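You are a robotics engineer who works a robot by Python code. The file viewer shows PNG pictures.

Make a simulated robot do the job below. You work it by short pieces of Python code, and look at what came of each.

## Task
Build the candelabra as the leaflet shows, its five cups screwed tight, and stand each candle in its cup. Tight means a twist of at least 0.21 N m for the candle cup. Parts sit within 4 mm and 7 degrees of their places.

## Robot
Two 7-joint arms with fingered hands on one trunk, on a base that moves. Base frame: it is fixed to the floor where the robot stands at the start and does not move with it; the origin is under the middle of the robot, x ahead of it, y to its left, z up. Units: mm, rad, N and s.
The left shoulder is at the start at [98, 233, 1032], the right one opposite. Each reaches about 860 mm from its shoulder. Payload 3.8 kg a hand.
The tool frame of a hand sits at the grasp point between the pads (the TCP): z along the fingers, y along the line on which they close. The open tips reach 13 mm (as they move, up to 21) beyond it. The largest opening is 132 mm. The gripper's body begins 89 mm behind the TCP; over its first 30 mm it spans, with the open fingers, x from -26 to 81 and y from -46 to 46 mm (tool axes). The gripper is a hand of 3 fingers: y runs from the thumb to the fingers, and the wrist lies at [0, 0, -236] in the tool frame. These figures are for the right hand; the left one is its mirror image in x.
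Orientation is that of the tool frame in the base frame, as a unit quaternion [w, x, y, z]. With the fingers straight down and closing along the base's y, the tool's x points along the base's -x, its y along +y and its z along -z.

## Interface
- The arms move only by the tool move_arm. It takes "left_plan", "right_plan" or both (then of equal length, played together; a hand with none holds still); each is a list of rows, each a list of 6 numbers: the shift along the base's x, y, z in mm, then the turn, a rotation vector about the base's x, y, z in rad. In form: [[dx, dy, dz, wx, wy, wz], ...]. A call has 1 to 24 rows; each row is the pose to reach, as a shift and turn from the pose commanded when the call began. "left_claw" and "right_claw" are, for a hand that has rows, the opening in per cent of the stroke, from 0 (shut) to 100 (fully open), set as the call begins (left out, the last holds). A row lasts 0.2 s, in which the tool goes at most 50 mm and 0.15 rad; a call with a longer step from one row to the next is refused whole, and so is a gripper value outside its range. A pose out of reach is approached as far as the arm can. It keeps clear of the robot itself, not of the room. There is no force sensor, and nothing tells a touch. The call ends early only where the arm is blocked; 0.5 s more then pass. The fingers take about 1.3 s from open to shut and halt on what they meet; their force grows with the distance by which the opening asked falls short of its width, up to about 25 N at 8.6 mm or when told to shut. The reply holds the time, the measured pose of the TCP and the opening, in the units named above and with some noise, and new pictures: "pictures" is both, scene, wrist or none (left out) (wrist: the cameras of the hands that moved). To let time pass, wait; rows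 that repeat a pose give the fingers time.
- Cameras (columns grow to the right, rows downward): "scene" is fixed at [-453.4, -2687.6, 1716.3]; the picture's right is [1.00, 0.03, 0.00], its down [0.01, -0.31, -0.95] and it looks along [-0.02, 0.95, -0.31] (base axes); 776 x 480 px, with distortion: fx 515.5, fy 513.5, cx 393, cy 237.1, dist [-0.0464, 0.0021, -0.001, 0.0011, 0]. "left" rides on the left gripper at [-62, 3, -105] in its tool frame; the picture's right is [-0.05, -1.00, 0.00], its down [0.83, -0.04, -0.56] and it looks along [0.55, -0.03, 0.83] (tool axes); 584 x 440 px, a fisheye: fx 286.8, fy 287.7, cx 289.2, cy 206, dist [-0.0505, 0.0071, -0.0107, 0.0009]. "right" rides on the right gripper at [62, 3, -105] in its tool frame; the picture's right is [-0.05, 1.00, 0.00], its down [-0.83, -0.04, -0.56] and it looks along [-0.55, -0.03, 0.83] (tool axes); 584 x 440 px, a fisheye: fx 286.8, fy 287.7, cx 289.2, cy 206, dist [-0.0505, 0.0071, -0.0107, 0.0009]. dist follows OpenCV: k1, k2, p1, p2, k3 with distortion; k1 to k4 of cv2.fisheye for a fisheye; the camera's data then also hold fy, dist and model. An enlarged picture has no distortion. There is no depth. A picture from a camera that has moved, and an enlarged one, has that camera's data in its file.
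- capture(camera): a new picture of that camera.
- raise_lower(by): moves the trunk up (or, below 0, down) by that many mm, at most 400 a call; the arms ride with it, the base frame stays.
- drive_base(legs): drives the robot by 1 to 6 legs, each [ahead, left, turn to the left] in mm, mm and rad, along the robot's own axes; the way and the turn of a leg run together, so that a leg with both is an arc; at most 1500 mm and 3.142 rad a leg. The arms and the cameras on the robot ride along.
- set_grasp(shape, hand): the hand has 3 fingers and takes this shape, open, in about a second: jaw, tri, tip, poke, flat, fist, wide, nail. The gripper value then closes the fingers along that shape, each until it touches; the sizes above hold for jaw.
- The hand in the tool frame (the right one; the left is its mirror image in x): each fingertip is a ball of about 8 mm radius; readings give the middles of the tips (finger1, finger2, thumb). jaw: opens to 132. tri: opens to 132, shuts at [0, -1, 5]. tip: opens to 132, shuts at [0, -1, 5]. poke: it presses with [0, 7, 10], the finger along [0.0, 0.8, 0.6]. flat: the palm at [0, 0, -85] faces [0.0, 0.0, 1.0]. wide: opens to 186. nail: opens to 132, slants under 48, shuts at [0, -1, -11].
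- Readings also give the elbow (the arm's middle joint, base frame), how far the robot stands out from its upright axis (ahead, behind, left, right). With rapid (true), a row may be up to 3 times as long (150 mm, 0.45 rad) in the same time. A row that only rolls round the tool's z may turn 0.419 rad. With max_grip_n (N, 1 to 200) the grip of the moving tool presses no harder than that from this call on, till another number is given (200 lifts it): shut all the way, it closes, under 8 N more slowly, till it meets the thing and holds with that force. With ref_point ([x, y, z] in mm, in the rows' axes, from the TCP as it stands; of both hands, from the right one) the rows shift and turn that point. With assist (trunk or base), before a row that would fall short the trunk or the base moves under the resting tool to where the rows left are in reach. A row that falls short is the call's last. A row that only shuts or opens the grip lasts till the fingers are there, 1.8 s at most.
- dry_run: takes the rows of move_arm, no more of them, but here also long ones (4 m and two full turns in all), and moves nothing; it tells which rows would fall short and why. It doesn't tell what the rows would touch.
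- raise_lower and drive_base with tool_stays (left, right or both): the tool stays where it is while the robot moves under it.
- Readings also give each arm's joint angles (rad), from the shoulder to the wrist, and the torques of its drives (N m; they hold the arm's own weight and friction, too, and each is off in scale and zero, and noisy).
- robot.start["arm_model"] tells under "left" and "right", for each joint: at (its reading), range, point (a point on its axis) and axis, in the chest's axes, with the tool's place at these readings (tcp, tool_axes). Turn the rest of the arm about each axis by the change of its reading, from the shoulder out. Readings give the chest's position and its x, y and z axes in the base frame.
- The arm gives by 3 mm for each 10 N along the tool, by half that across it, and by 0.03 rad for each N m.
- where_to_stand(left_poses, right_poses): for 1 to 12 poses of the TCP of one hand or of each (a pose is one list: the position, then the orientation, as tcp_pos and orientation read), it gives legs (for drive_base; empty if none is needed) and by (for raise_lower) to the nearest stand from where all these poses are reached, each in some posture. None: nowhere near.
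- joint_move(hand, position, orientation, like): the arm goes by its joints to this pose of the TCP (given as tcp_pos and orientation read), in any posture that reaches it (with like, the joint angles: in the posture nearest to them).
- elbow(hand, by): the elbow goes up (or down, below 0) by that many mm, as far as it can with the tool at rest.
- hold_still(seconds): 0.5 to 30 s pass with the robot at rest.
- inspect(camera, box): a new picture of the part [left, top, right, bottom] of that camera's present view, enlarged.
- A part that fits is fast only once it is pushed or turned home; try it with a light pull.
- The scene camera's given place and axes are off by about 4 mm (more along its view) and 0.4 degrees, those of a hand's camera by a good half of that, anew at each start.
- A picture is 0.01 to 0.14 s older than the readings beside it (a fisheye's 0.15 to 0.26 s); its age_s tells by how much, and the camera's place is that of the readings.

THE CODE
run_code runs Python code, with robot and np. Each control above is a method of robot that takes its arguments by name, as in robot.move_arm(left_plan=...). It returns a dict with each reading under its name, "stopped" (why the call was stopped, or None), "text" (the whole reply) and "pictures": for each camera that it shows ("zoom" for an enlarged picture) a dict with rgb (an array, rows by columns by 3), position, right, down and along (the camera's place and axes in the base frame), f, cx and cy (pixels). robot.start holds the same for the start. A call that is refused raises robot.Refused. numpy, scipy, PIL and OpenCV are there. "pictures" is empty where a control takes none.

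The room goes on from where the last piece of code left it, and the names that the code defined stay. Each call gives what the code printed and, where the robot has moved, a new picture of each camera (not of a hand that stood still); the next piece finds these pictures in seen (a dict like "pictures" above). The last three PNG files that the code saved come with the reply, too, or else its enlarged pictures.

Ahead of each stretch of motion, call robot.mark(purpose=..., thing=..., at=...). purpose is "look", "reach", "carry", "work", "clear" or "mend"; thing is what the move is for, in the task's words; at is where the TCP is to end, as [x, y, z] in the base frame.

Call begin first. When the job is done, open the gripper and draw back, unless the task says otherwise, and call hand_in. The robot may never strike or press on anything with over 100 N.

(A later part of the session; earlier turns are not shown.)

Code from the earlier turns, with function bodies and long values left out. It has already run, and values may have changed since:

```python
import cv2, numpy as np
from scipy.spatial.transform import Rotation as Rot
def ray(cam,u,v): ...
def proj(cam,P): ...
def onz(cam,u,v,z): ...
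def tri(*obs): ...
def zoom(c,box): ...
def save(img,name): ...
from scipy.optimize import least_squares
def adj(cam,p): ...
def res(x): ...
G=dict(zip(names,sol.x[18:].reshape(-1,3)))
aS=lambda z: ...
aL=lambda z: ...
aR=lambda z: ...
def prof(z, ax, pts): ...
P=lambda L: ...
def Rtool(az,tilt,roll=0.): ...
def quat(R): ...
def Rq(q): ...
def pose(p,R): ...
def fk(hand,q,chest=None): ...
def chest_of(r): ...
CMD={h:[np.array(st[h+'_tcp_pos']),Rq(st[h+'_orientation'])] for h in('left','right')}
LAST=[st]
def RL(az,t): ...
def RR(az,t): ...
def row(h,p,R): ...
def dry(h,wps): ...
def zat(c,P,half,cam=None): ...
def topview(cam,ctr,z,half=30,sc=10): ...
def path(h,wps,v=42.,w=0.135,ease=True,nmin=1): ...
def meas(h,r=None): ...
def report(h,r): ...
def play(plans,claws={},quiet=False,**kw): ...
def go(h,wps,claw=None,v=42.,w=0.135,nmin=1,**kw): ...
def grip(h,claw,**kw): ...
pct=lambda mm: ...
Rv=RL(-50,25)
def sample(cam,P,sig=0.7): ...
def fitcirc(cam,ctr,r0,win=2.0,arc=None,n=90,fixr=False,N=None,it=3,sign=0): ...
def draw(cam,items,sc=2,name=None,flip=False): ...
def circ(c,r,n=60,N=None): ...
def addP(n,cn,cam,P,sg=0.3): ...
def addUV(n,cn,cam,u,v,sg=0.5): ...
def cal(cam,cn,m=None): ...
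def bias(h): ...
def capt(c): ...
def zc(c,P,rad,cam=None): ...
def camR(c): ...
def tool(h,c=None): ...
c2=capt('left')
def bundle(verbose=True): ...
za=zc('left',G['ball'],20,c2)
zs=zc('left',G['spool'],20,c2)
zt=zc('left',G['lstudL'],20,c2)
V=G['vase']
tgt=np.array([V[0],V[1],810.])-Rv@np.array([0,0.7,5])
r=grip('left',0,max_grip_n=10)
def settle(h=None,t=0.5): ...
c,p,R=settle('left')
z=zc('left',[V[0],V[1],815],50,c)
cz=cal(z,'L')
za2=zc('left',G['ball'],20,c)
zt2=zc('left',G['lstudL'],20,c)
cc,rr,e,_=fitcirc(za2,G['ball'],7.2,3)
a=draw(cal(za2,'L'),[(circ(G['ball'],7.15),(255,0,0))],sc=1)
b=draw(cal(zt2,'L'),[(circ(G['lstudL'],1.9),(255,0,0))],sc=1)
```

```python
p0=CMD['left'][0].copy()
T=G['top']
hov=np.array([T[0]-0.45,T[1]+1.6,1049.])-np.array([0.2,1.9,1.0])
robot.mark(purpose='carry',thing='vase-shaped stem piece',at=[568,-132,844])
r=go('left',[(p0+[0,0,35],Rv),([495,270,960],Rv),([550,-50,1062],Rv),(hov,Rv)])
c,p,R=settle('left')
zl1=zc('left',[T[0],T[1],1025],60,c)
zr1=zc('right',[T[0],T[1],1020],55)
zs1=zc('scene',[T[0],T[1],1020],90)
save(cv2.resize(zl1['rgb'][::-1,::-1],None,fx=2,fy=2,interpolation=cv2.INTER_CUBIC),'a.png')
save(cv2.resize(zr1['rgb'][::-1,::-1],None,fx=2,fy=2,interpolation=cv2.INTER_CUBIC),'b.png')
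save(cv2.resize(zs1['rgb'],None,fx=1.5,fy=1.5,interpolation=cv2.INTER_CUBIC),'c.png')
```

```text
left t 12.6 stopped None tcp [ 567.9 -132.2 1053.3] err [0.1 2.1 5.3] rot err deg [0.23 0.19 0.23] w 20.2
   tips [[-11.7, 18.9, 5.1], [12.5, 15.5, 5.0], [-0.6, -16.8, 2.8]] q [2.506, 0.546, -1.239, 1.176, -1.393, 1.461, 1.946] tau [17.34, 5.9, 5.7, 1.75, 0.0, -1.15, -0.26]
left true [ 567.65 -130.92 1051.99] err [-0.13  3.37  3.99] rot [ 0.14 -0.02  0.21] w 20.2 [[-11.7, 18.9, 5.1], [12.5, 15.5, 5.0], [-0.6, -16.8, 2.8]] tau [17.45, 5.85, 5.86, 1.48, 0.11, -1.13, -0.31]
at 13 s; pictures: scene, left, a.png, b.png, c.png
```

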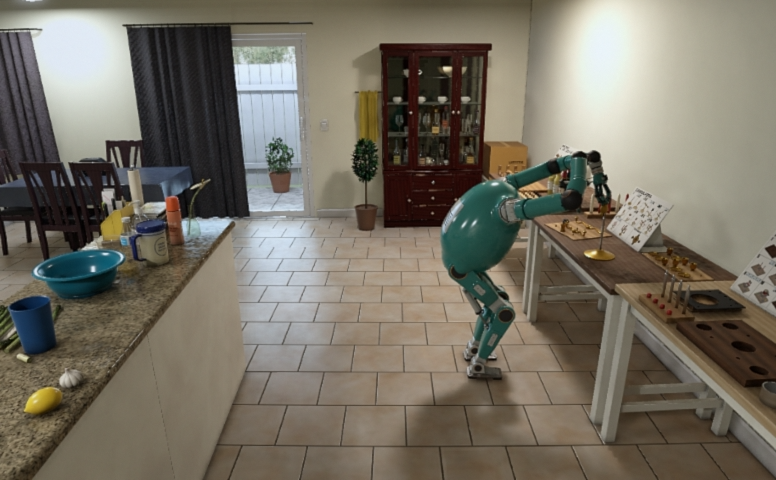

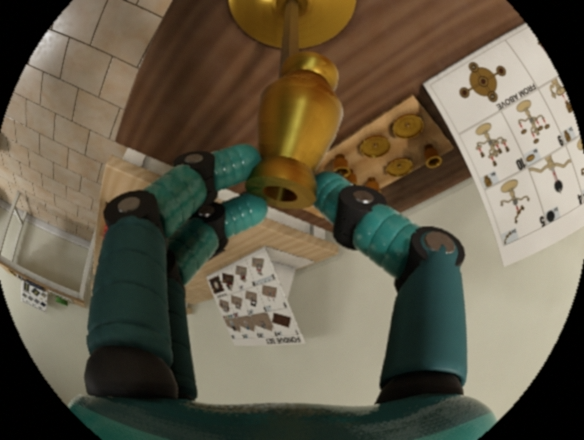

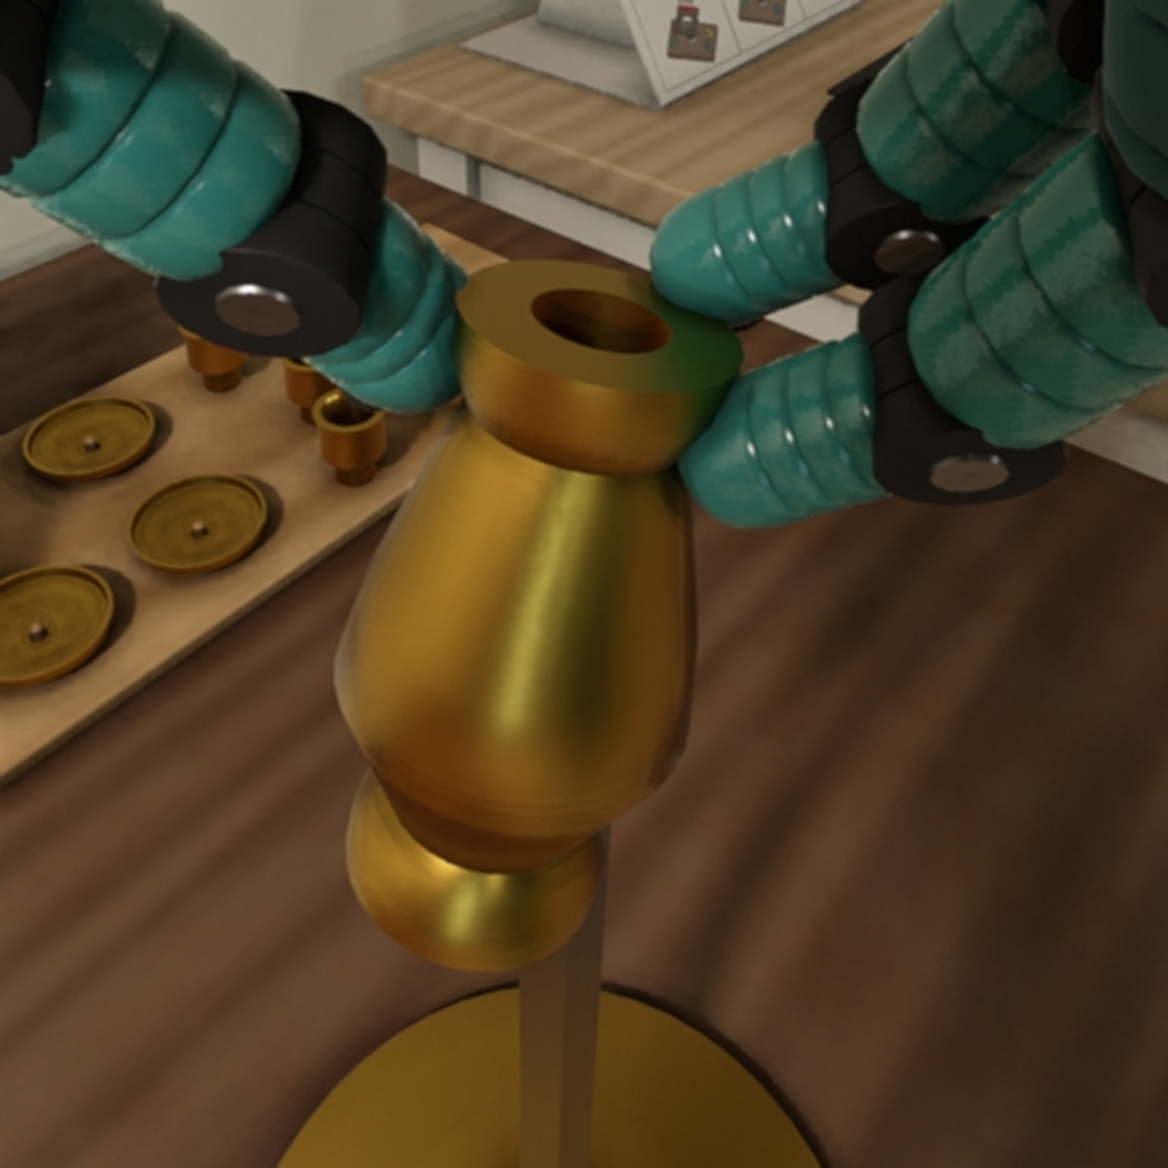

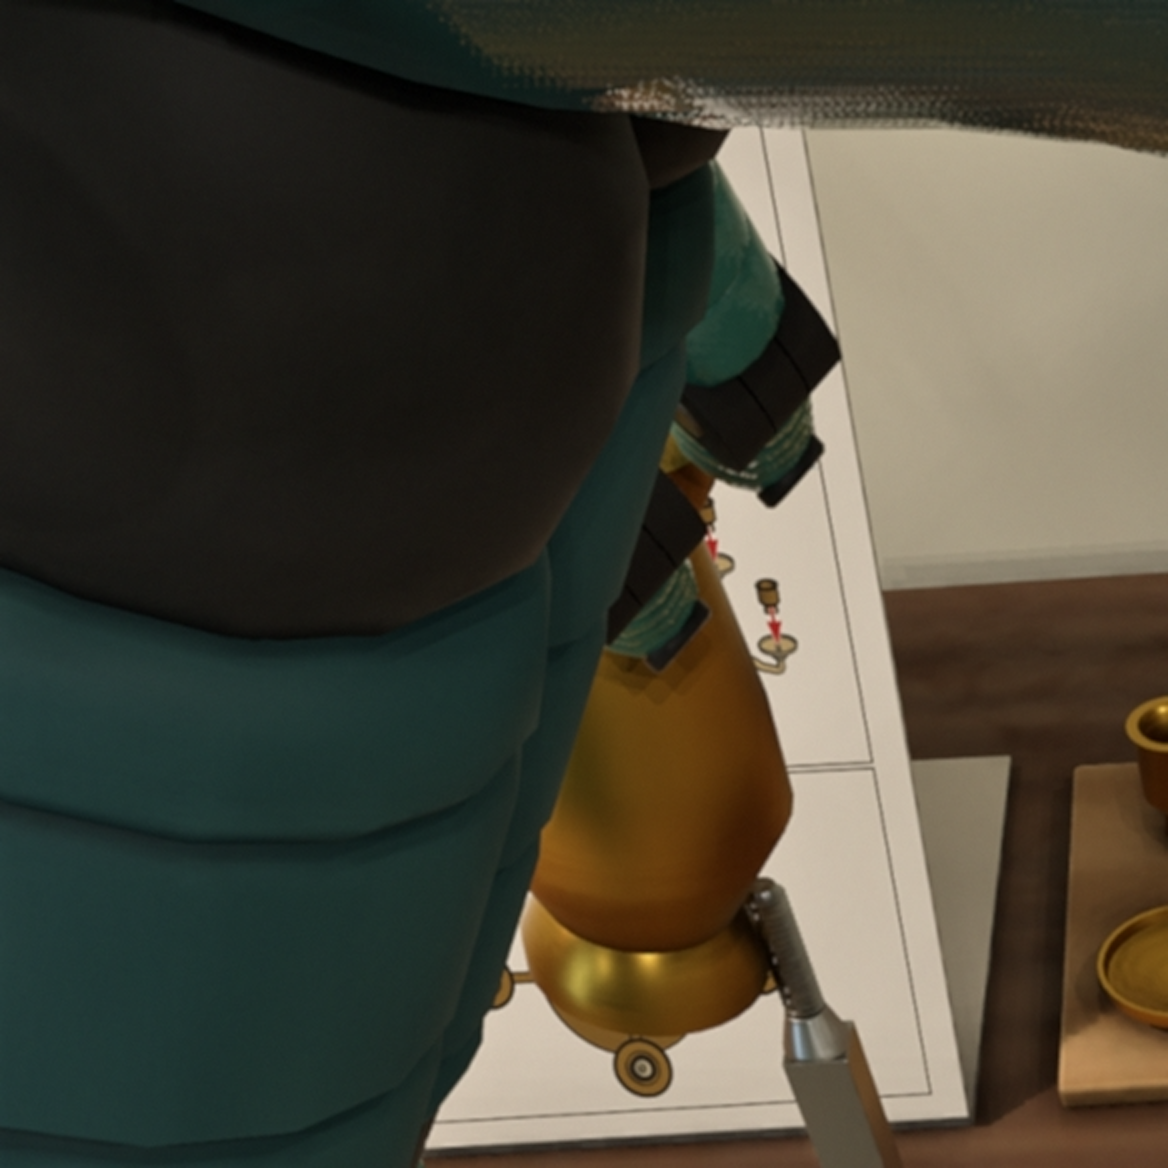

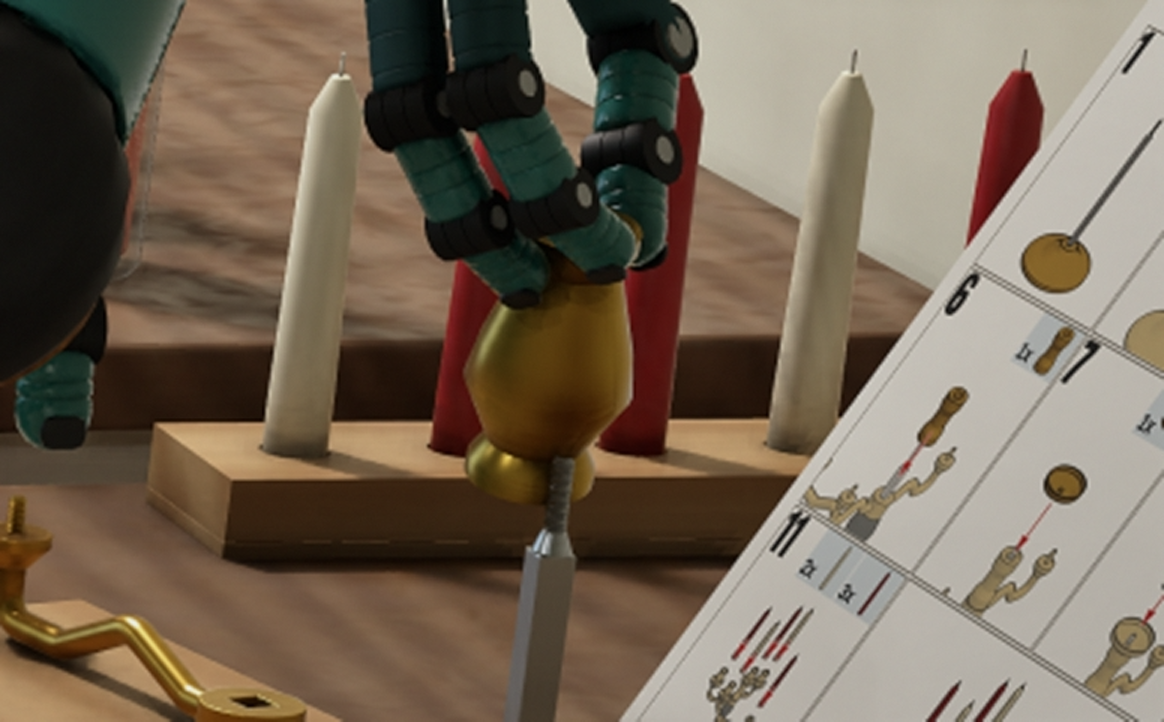

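```python
F=lambda u,v:((1167-u+.5)/2-.5,(1167-v+.5)/2-.5)   # pixel in a flipped 2x picture
cl=cal(zl1,'L');cr=cal(zr1,'R');cs=cal(zs1,'S')
print('stud top now',tri((cr,*F(764,885)),(cs,563/1.5,458/1.5)),G['top'])
def fitcirc3(cam,c0,N0,rads,uvs):
    def f(x):
        N=np.array([x[3],x[4],1.]);N/=np.linalg.norm(N);out=[]
        for rad,uv in zip(rads,uvs):
            for u,v in uv:
                o,d=ray(cam,u,v);P=o+d*((x[:3]-o)@N)/(d@N);out.append(np.linalg.norm(P-x[:3])-rad)
        return out
    so=least_squares(f,np.r_[c0,N0[:2]/N0[2]]);N=np.r_[so.x[3:],1];return so.x[:3],N/np.linalg.norm(N),np.std(so.fun)
inner=[F(*a) for a in[(531,306),(560,290),(600,292),(645,306),(670,333),(640,352),(590,347),(548,328)]]
outer=[F(*a) for a in[(456,295),(490,267),(550,260),(620,270),(742,350),(700,385),(630,390),(540,372),(480,335)]]
ct,N,e=fitcirc3(cl,np.array([568,-133,1058.]),np.array([0,0,1.]),[7.15,14.6],[inner,outer]);print(ct,N,e,np.degrees(np.arccos(N[2])))
print('foot',ct-76*N)
for t in LAST[0]['left_fingertips']:
    q=p+R@np.array(t)-ct; print('tip: below top',-(q@N).round(1),'radial',np.linalg.norm(q-N*(q@N)).round(1))
VP=[(0,14.6),(7,14.6),(12,11.8),(46,20.3),(64,12.2),(72,16),(76,15.5)]
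it=[(circ(ct-d*N,rr,40,N),(255,0,0)) for d,rr in VP]
save(np.hstack([draw(cl,it,1,flip=True),draw(cr,it,1,flip=True),cv2.resize(draw(cs,it,1)[:,150:631],(584,584))]),'a.png')
```

```text
stud top now (array([ 568.012, -134.753,  993.662]), [0.1, 0.1]) [ 568.425 -133.987  993.073]
[ 562.91  -130.28  1057.055] [-0.014 -0.226  0.974] 0.17080694360842555 13.112026461383172
foot [ 563.979 -113.072  983.036]
tip: below top 12.6 radial 18.0
tip: below top -0.5 radial 21.4
tip: below top 10.1 radial 19.4
at 13 s; pictures: a.png
```

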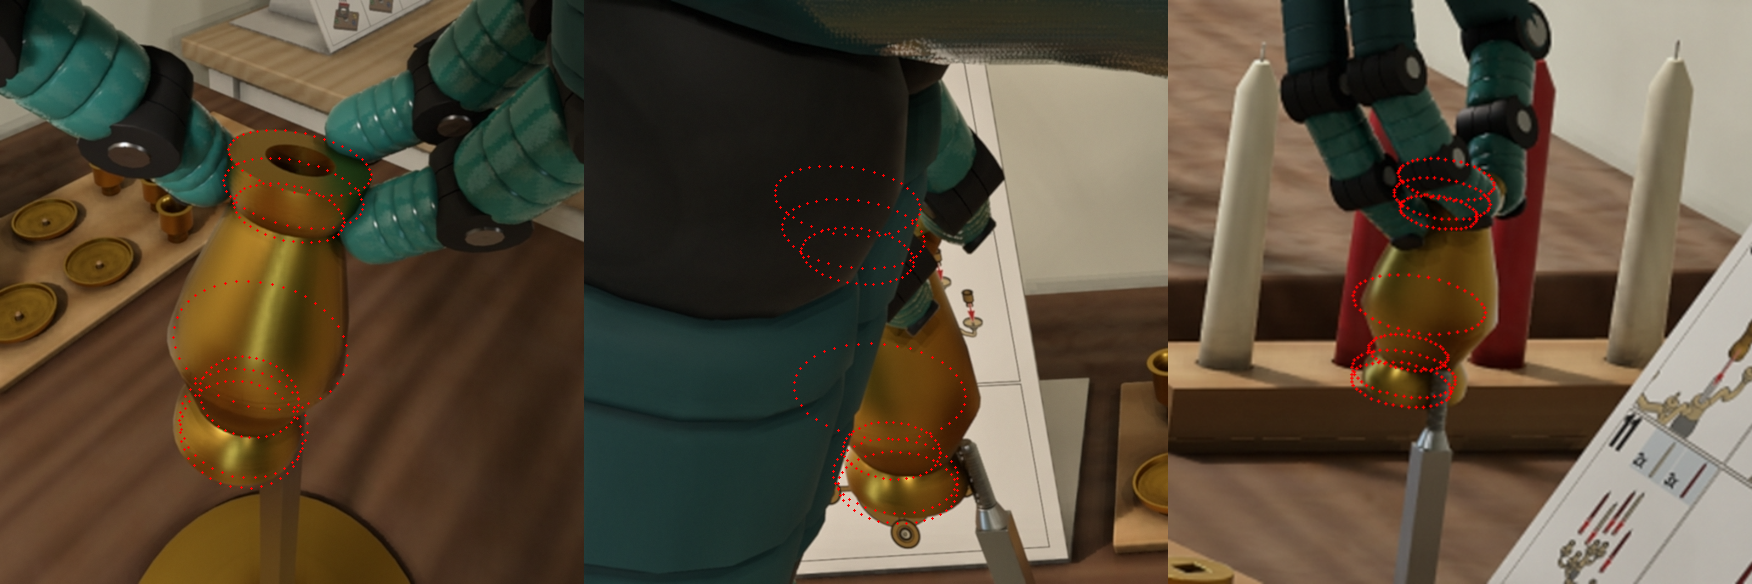

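```python
ct=ct+(ct-cl['position'])*0.022
def align(N):
    ax=np.cross(N,[0,0,1.]); return Rot.from_rotvec(ax/max(np.linalg.norm(ax),1e-9)*np.arccos(np.clip(N[2],-1,1))).as_matrix()
def moved(h,pt,dR,to):
    """commanded pose that takes the carried point pt to 'to', turned by dR"""
    return np.array(to,float)+dR@(CMD[h][0]-pt),dR@CMD[h][1]
dR=align(N); foot=ct-76*N
fin=moved('left',foot,dR,[568.1,-134.6,1005])
print(fin[0],CMD['left'][0],dry('left',[fin]))
robot.mark(purpose='mend',thing='vase-shaped stem piece',at=fin[0].tolist())
r=go('left',[(CMD['left'][0]+[0,7,6],CMD['left'][1]),(CMD['left'][0]+[0,8,24],CMD['left'][1]),fin],claw=0,v=14,w=0.07,max_grip_n=18)
c,p,R=settle('left')
def look3(P,rl=60,rr=55,rs=90,names=('a.png','b.png','c.png'),own='left'):
    global zl1,zr1,zs1,cl,cr,cs
    zl1=zc('left',P,rl); zr1=zc('right',P,rr); zs1=zc('scene',P,rs)
    cl=cal(zl1,'L');cr=cal(zr1,'R');cs=cal(zs1,'S')
    save(cv2.resize(zl1['rgb'][::-1,::-1],None,fx=2,fy=2,interpolation=cv2.INTER_CUBIC),names[0])
    save(cv2.resize(zr1['rgb'][::-1,::-1],None,fx=2,fy=2,interpolation=cv2.INTER_CUBIC),names[1])
    save(cv2.resize(zs1['rgb'],None,fx=1.5,fy=1.5,interpolation=cv2.INTER_CUBIC),names[2])
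look3([568,-134,1030])
```

```text
[ 571.488 -138.643 1074.057] [ 567.775 -134.287 1048.   ] every row is in reach
left fingertips at the last pose, as now bent (base frame): [[551.0, -146.0, 1068.0], [568.0, -158.0, 1081.0], [585.0, -129.0, 1070.0]]
left t 14.8 stopped None tcp [ 571.2 -139.7 1076.3] err [-0.3 -1.1  2.2] rot err deg [ 0.12  0.01 -0.11] w 19.9
   tips [[-11.7, 18.9, 5.1], [12.5, 15.5, 5.0], [-0.6, -16.8, 2.8]] q [2.443, 0.646, -1.169, 1.276, -1.358, 1.293, 1.986] tau [17.65, 5.74, 6.03, 1.74, 0.02, -1.3, -0.3]
left true [ 571.42 -139.21 1075.33] err [-0.07 -0.56  1.28] rot [ 0.17 -0.08 -0.03] w 19.9 [[-11.7, 18.9, 5.1], [12.5, 15.5, 5.0], [-0.6, -16.8, 2.8]] tau [18.24, 5.33, 6.12, 1.36, 0.11, -1.15, -0.35]
at 15 s; pictures: scene, left, a.png, b.png, c.png
```

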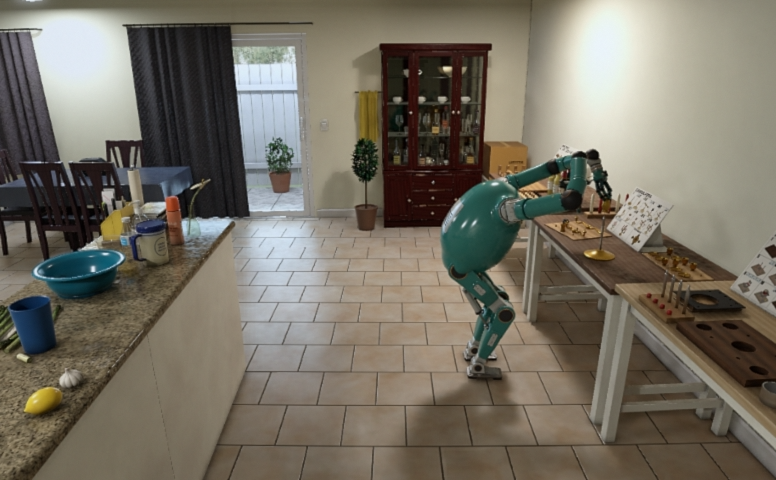

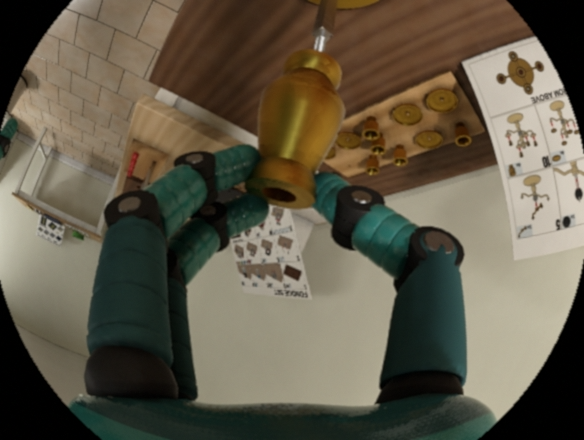

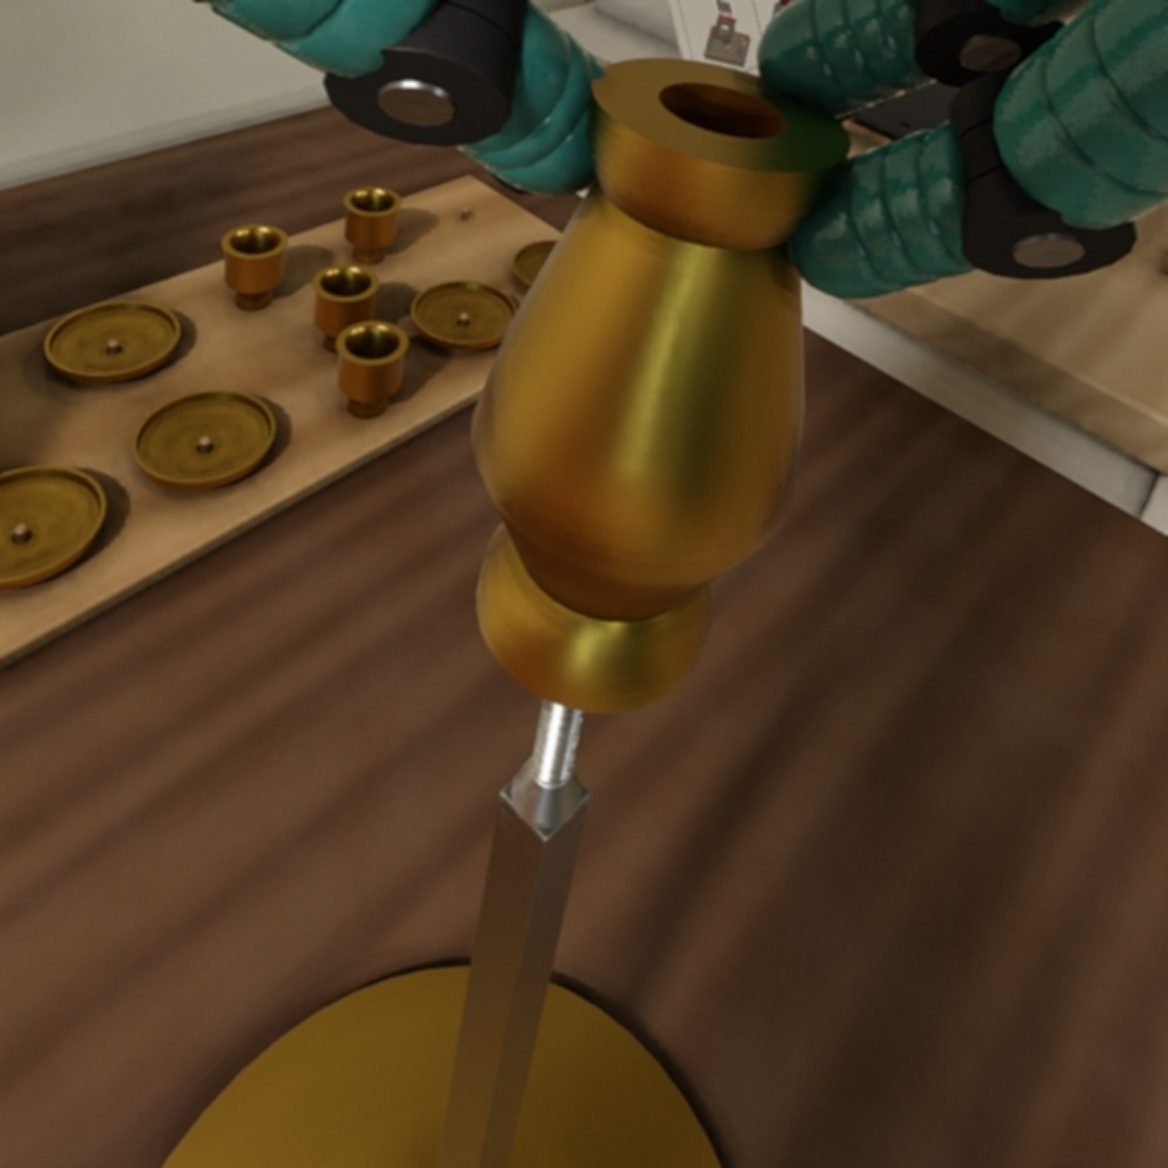

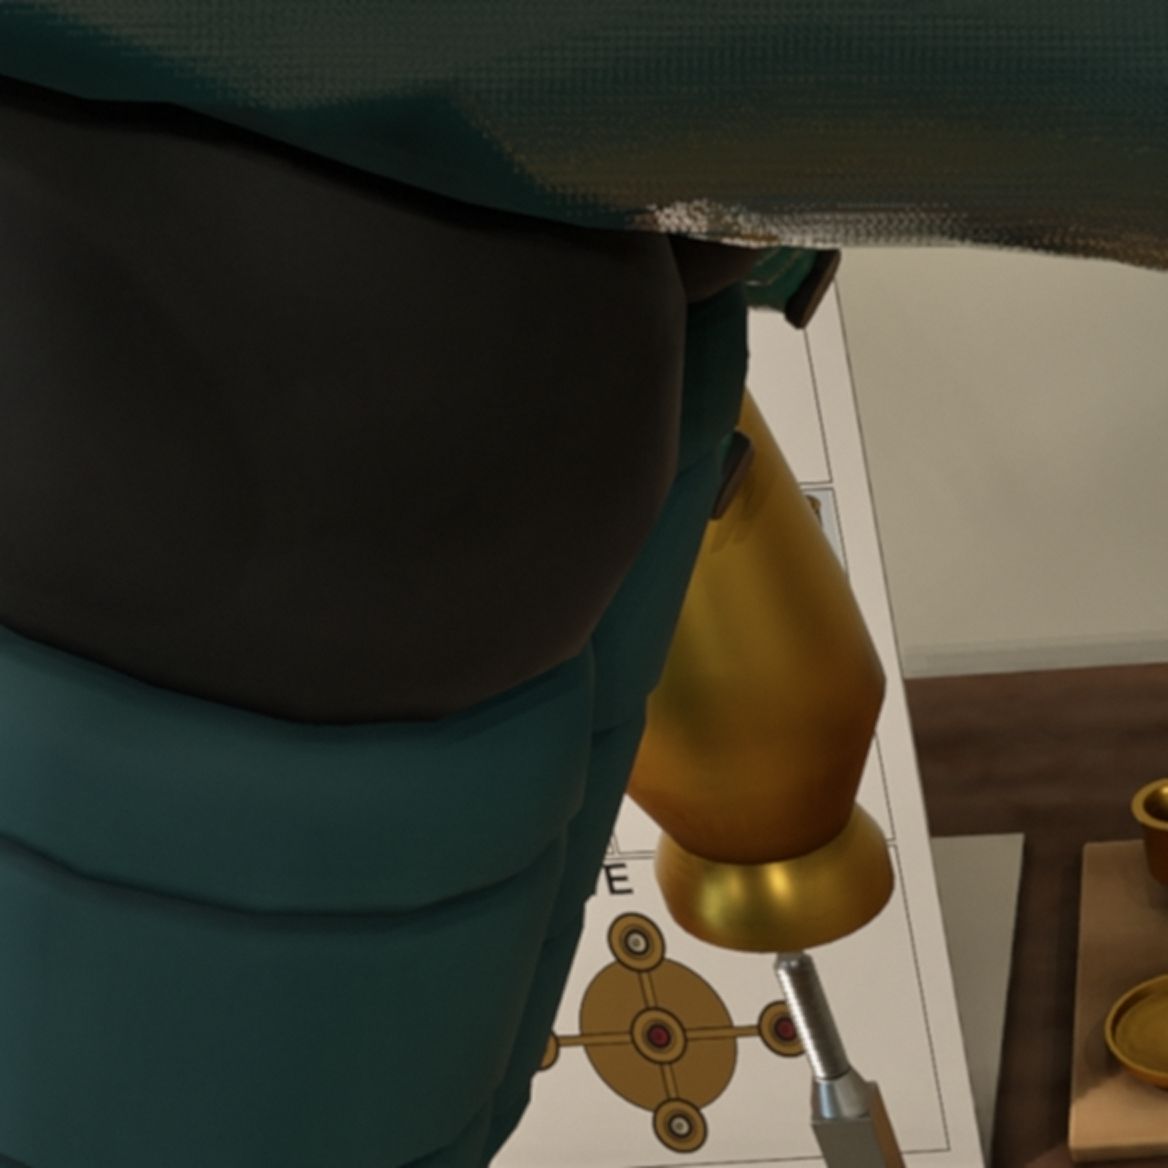

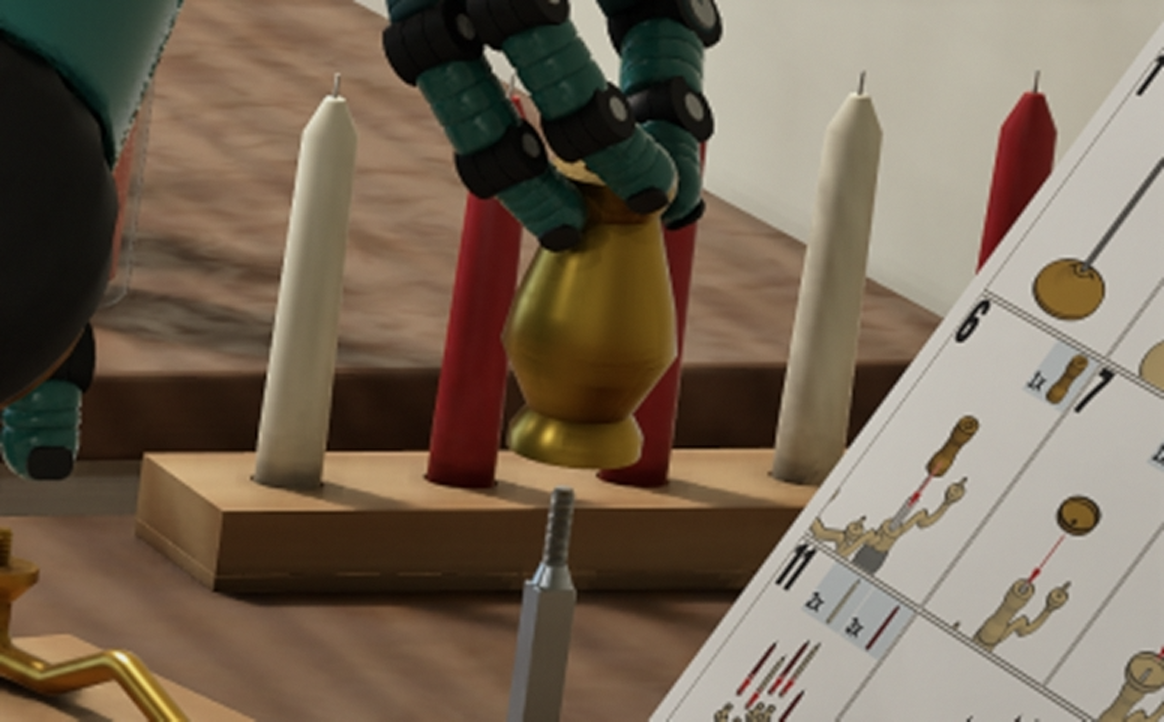

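```python
SS=lambda u,v:((u+.5)/1.5-.5,(v+.5)/1.5-.5)
def lat(cam,ax,pairs):
    """for left/right silhouette pairs: lateral direction, offset of the middle, radius, height"""
    out=[]
    for a,b in pairs:
        (la,za),(lb,zb_)=prof2(cam,ax,[a,b]); out.append(((la+lb)/2,abs(la-lb)/2,(za+zb_)/2))
    d=(np.array(ax)-cam['position'])[:2]; d/=np.linalg.norm(d)
    return np.array([-d[1],d[0]]),np.array(out)
def prof2(z,ax,pts):
    out=[];ax=np.array(ax,float)
    for u,v in pts:
        o,d=ray(z,u,v); t=((ax[:2]-o[:2])@d[:2])/(d[:2]@d[:2]); p=o+t*d; h=d[:2]/np.linalg.norm(d[:2])
        out.append((float(np.array([-h[1],h[0]])@(p-ax)[:2]),float(p[2])))
    return out
ax=np.array([568.1,-134.6,993])
print('L',*lat(cl,ax,[(F(541,705),F(582,712)),(F(500,797),F(590,797)),(F(446,1130),F(514,1130)),(F(477,595),F(712,610)),(F(473,425),F(805,430)),(F(593,85),F(850,145))]),sep='\n')
print('R',*lat(cr,ax,[(F(775,968),F(812,963)),(F(816,1078),F(848,1072)),(F(656,860),F(894,878))]),prof2(cr,ax,[F(886,680),F(750,395),F(800,485)]),sep='\n')
print('S',*lat(cs,ax,[(SS(550,495),SS(572,497)),(SS(510,715),SS(562,718)),(SS(508,440),SS(643,448)),(SS(501,335),SS(678,350))]),sep='\n')
```

```text
L
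[0.803 0.596]
[[   1.461    3.038  982.507]
 [   1.324    6.754  963.162]
 [   1.048    6.256  866.994]
 [   0.009   15.941 1007.179]
 [  -0.833   20.319 1038.962]
 [  -2.999   14.469 1081.401]]
R
[-0.354  0.935]
[[   0.336    2.648  991.801]
 [   0.533    2.464  972.582]
 [  -2.25    15.175 1006.94 ]]
[(-23.97624905223985, 1029.5189112730234), (-17.60798839810593, 1063.6439754159428), (-20.27609357912566, 1053.6460553862833)]
S
[-0.928  0.372]
[[   0.224    2.637  992.172]
 [  -0.796    6.248  932.867]
 [  -1.533   16.078 1006.279]
 [  -1.622   21.082 1033.282]]
at 15 s; pictures: none, as the robot has not moved
```

```python
def sideview(cam,ax,z0,z1,half=26,sc=10,grid=True):
    ax=np.array(ax,float); d=(ax-cam['position'])[:2]; d/=np.linalg.norm(d); e=np.array([d[1],-d[0],0])  # e: picture right
    gx=(np.arange(int(2*half*sc))+.5)/sc-half; gz=z1-(np.arange(int((z1-z0)*sc))+.5)/sc
    X,Z=np.meshgrid(gx,gz); P=np.array([ax[0],ax[1],0])+X[...,None]*e+Z[...,None]*np.array([0,0,1.])
    uv=proj(cam,P.reshape(-1,3)).astype(np.float32)
    im=cv2.remap(cam['rgb'],uv[:,0].reshape(X.shape),uv[:,1].reshape(X.shape),cv2.INTER_CUBIC)
    raw=im.copy()
    if grid:
        W=im.shape[1]
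        for k in range(0,im.shape[0],8): im[k:k+3,W//2]=(0,255,255)
        for zz in range(int(np.ceil(z0/10)*10),int(z1)+1,10):
            y=int((z1-zz)*sc); cv2.line(im,(0,y),(10,y),(255,255,255),1); cv2.putText(im,str(zz),(12,y+4),0,0.4,(255,255,255),1)
        cv2.putText(im,'right=(%.2f,%.2f)'%tuple(e[:2]),(W//2+5,15),0,0.5,(255,255,255),1)
    return im,e,raw
def sides(cams,ax,z0,z1,half=26,sc=10,name='a.png'):
    ims=[sideview(c,ax,z0,z1,half,sc) for c in cams]
    save(np.hstack([i[0] for i in ims]),name); print([i[1][:2] for i in ims],'panel width',ims[0][0].shape[1]); return ims
ims=sides([cl,cr,cs],ax,955,1090)
```

```text
[array([-0.803, -0.596]), array([ 0.354, -0.935]), array([ 0.928, -0.372])] panel width 520
at 15 s; pictures: a.png
```

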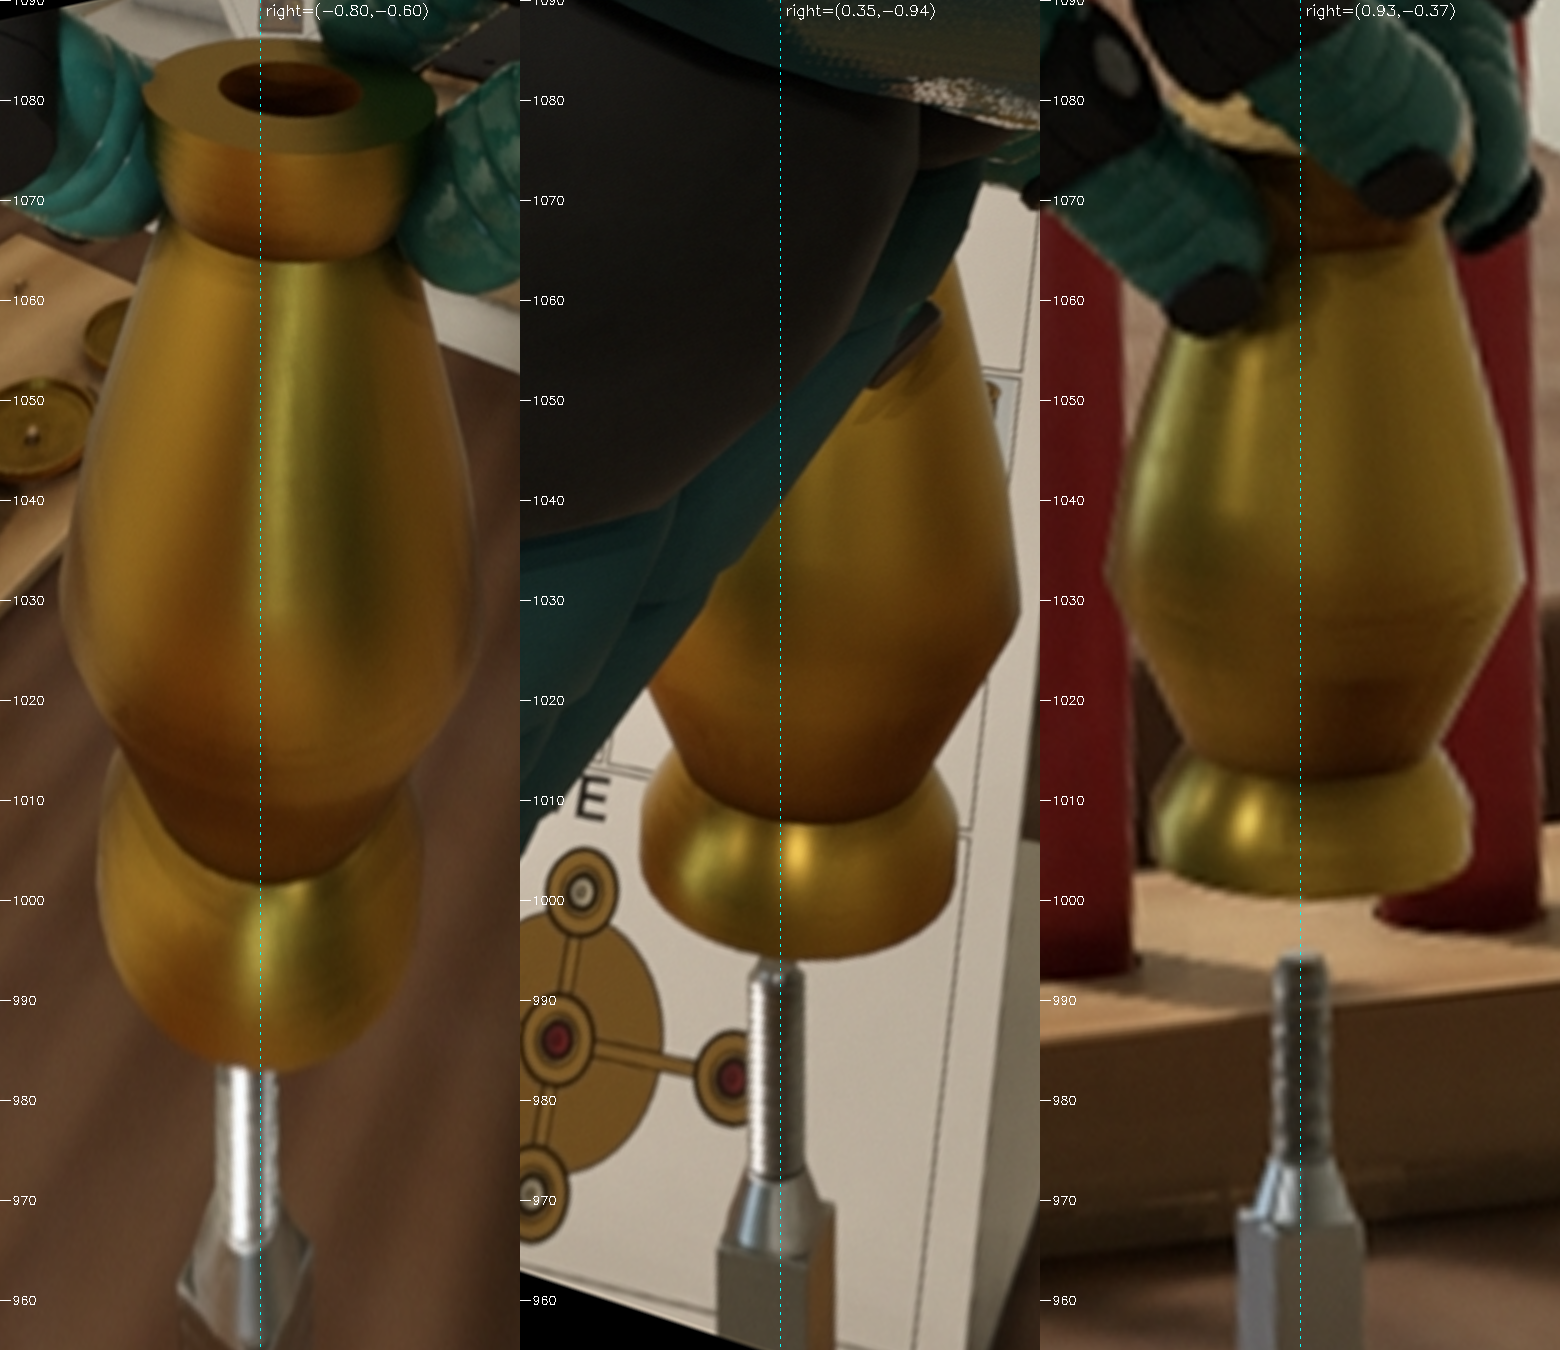

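```python
def lsq2(E,vals): return np.linalg.lstsq(np.array([e[:2] for e in E]),np.array(vals,float),rcond=None)[0]
E=[i[1] for i in ims]
d=lsq2(E,[1.4,2.3,1.05]); sl=lsq2(E,[.039,.052,.013]); print(d,sl)
N=np.r_[sl,1];N/=np.linalg.norm(N)
err=p-CMD['left'][0]
foot=np.array([ax[0]+d[0],ax[1]+d[1],1005.])-err
w1=moved('left',foot,align(N),np.array([ax[0],ax[1],998])-err)
robot.mark(purpose='carry',thing='vase-shaped stem piece',at=[571,-139,866])
r=go('left',[w1,(w1[0]-[0,0,21],w1[1])],v=9,w=0.03)
c,p,R=settle('left')
def look(P,z0,z1,cams=('left','right','scene'),half=26,sc=10,name='a.png'):
    global ZS
    rad=max((z1-z0)/2,half)*1.15; ZS=[]
    for cn in cams:
        ZS.append(cal(zc(cn,[P[0],P[1],(z0+z1)/2],max(rad,90) if cn=='scene' else rad),cn[0].upper()))
    return sides(ZS,P,z0,z1,half,sc,name)
ims=look(ax,940,1062)
```

```text
[ 0.111 -2.452] [-0.007 -0.057]
left t 16.9 stopped None tcp [ 572.  -131.2 1049.2] err [0.1 1.  3.2] rot err deg [0.2  0.23 0.04] w 19.9
   tips [[-11.7, 18.9, 5.1], [12.8, 14.6, 5.0], [0.2, -16.2, 3.2]] q [2.361, 0.703, -1.166, 1.391, -1.384, 1.203, 2.028] tau [17.12, 4.13, 6.7, 1.38, 0.05, -1.37, -0.43]
left true [ 570.61 -133.22 1046.03] err [-1.29 -1.04 -0.  ] rot [ 0.2   0.28 -0.06] w 19.9 [[-11.7, 18.9, 5.1], [12.8, 14.6, 5.0], [0.2, -16.2, 3.2]] tau [18.09, 4.52, 6.81, 1.88, 0.12, -1.25, -0.3]
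[array([-0.83 , -0.558]), array([ 0.354, -0.935]), array([ 0.928, -0.372])] panel width 520
at 17 s; pictures: scene, left, a.png
```

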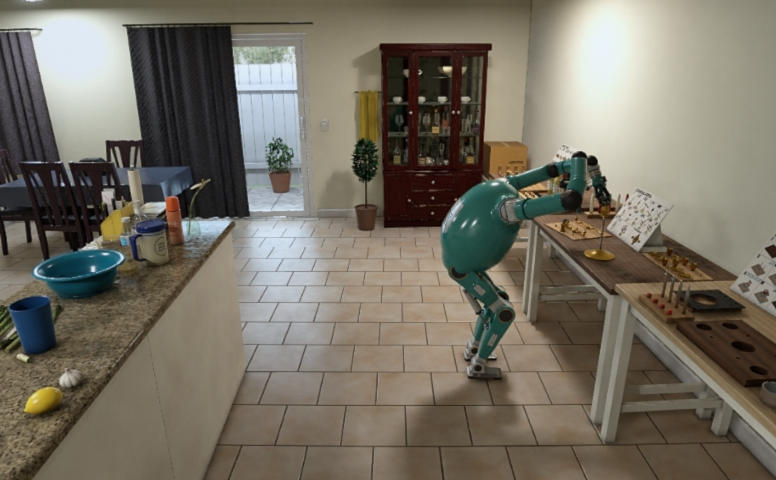

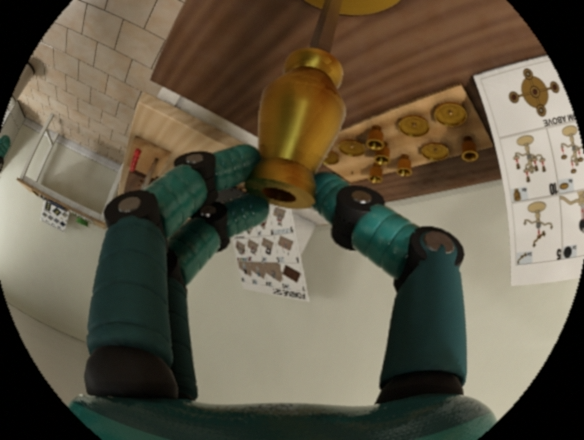

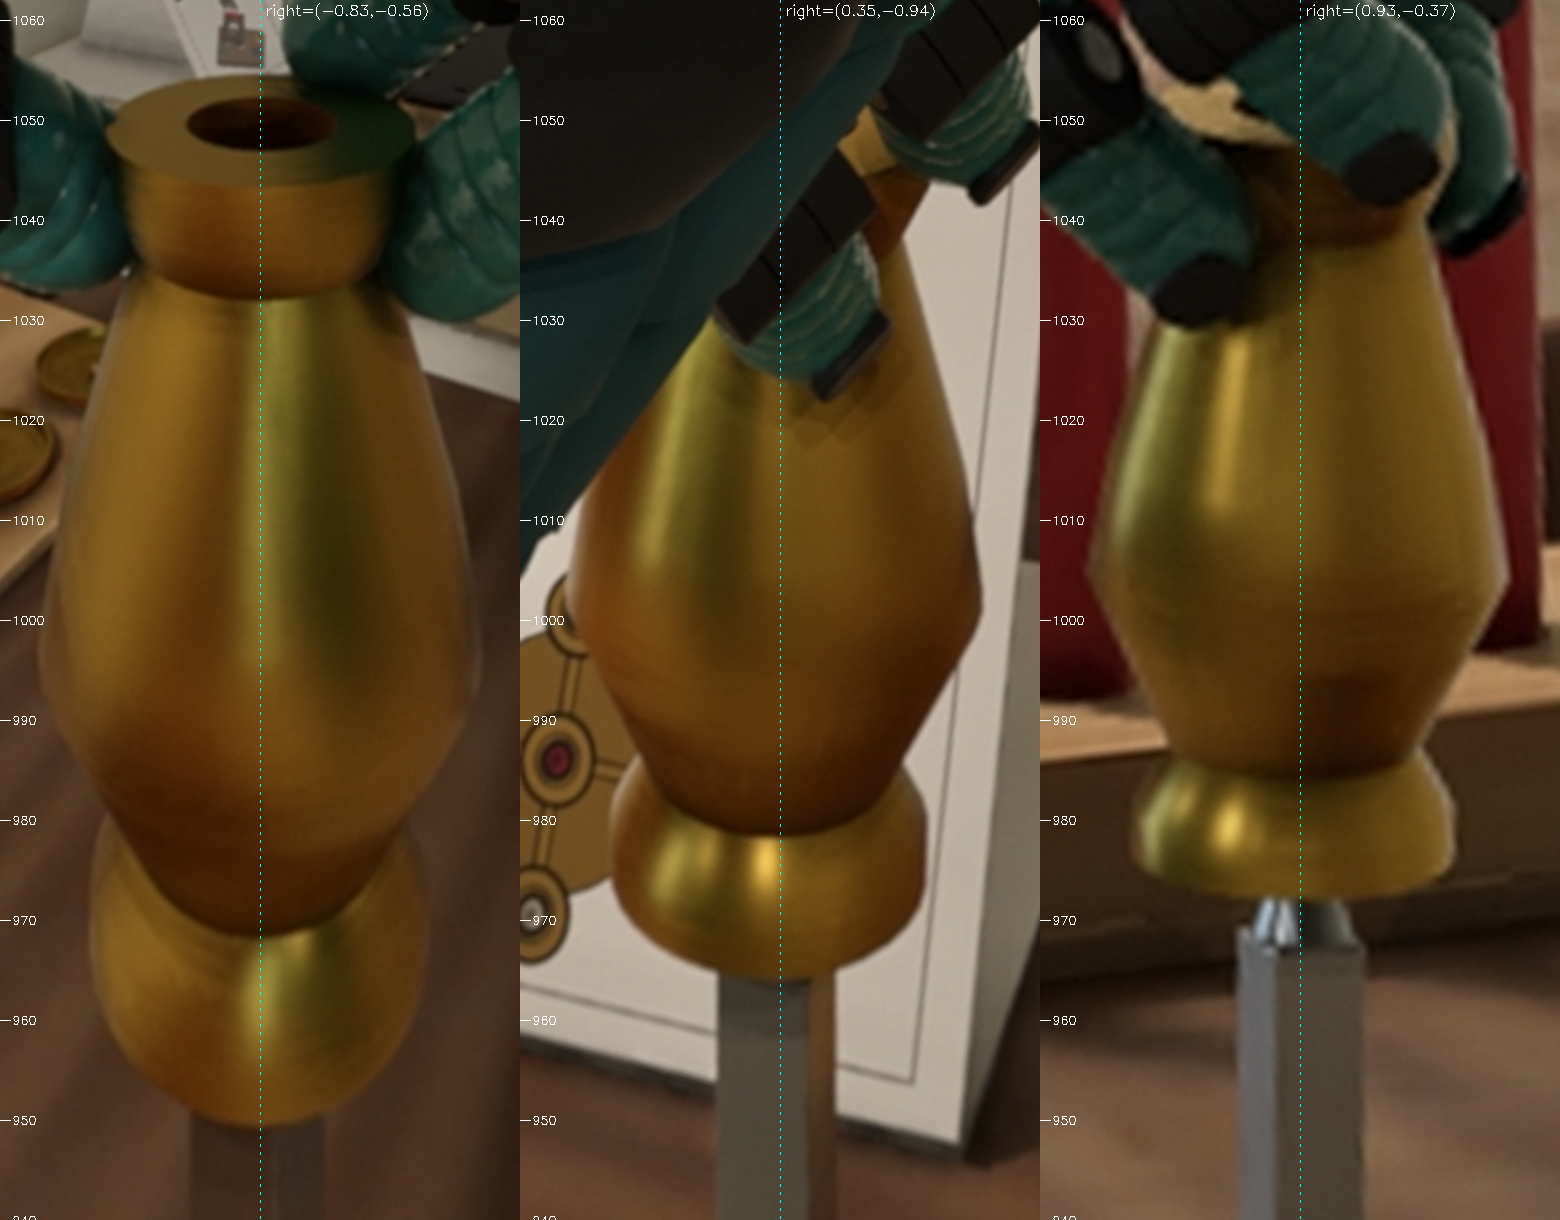

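```python
def fix(h,ims,offs,slopes,zf,ax,dz):
    E=[i[1] for i in ims]; d=lsq2(E,offs); sl=lsq2(E,slopes) if slopes is not None else np.zeros(2)
    N=np.r_[sl,1];N/=np.linalg.norm(N); print('off',d,'slope',sl)
    err=tool(h)[0]-CMD[h][0]
    foot=np.array([ax[0]+d[0],ax[1]+d[1],zf])-err
    return moved(h,foot,align(N),np.array([ax[0],ax[1],zf+dz])-err)
w1=fix('left',ims,[0.2,-0.75,-0.65],[0.003,0.02,0.014],977,ax,-4)
r=go('left',[w1,(w1[0]-[0,0,18],w1[1])],v=5,w=0.03)
c,p,R=settle('left')
ims=look(ax,915,1040)
```

```text
off [-0.549  0.54 ] slope [ 0.008 -0.018]
left t 18.8 stopped None tcp [ 572.6 -131.6 1024.7] err [ 0.7 -0.1  0.7] rot err deg [0.24 0.34 0.09] w 19.9
   tips [[-11.7, 18.9, 5.1], [12.8, 14.6, 5.0], [0.2, -16.2, 3.2]] q [2.313, 0.726, -1.176, 1.456, -1.421, 1.145, 2.049] tau [17.61, 4.74, 6.87, 1.3, -0.1, -1.23, -0.34]
left true [ 571.73 -132.81 1023.47] err [-0.15 -1.34 -0.56] rot [ 0.2   0.24 -0.12] w 19.9 [[-11.7, 18.9, 5.1], [12.8, 14.6, 5.0], [0.2, -16.2, 3.2]] tau [17.93, 4.71, 6.96, 1.71, -0.06, -1.21, -0.34]
[array([-0.836, -0.548]), array([ 0.354, -0.935]), array([ 0.928, -0.372])] panel width 520
at 19 s; pictures: scene, left, a.png
```

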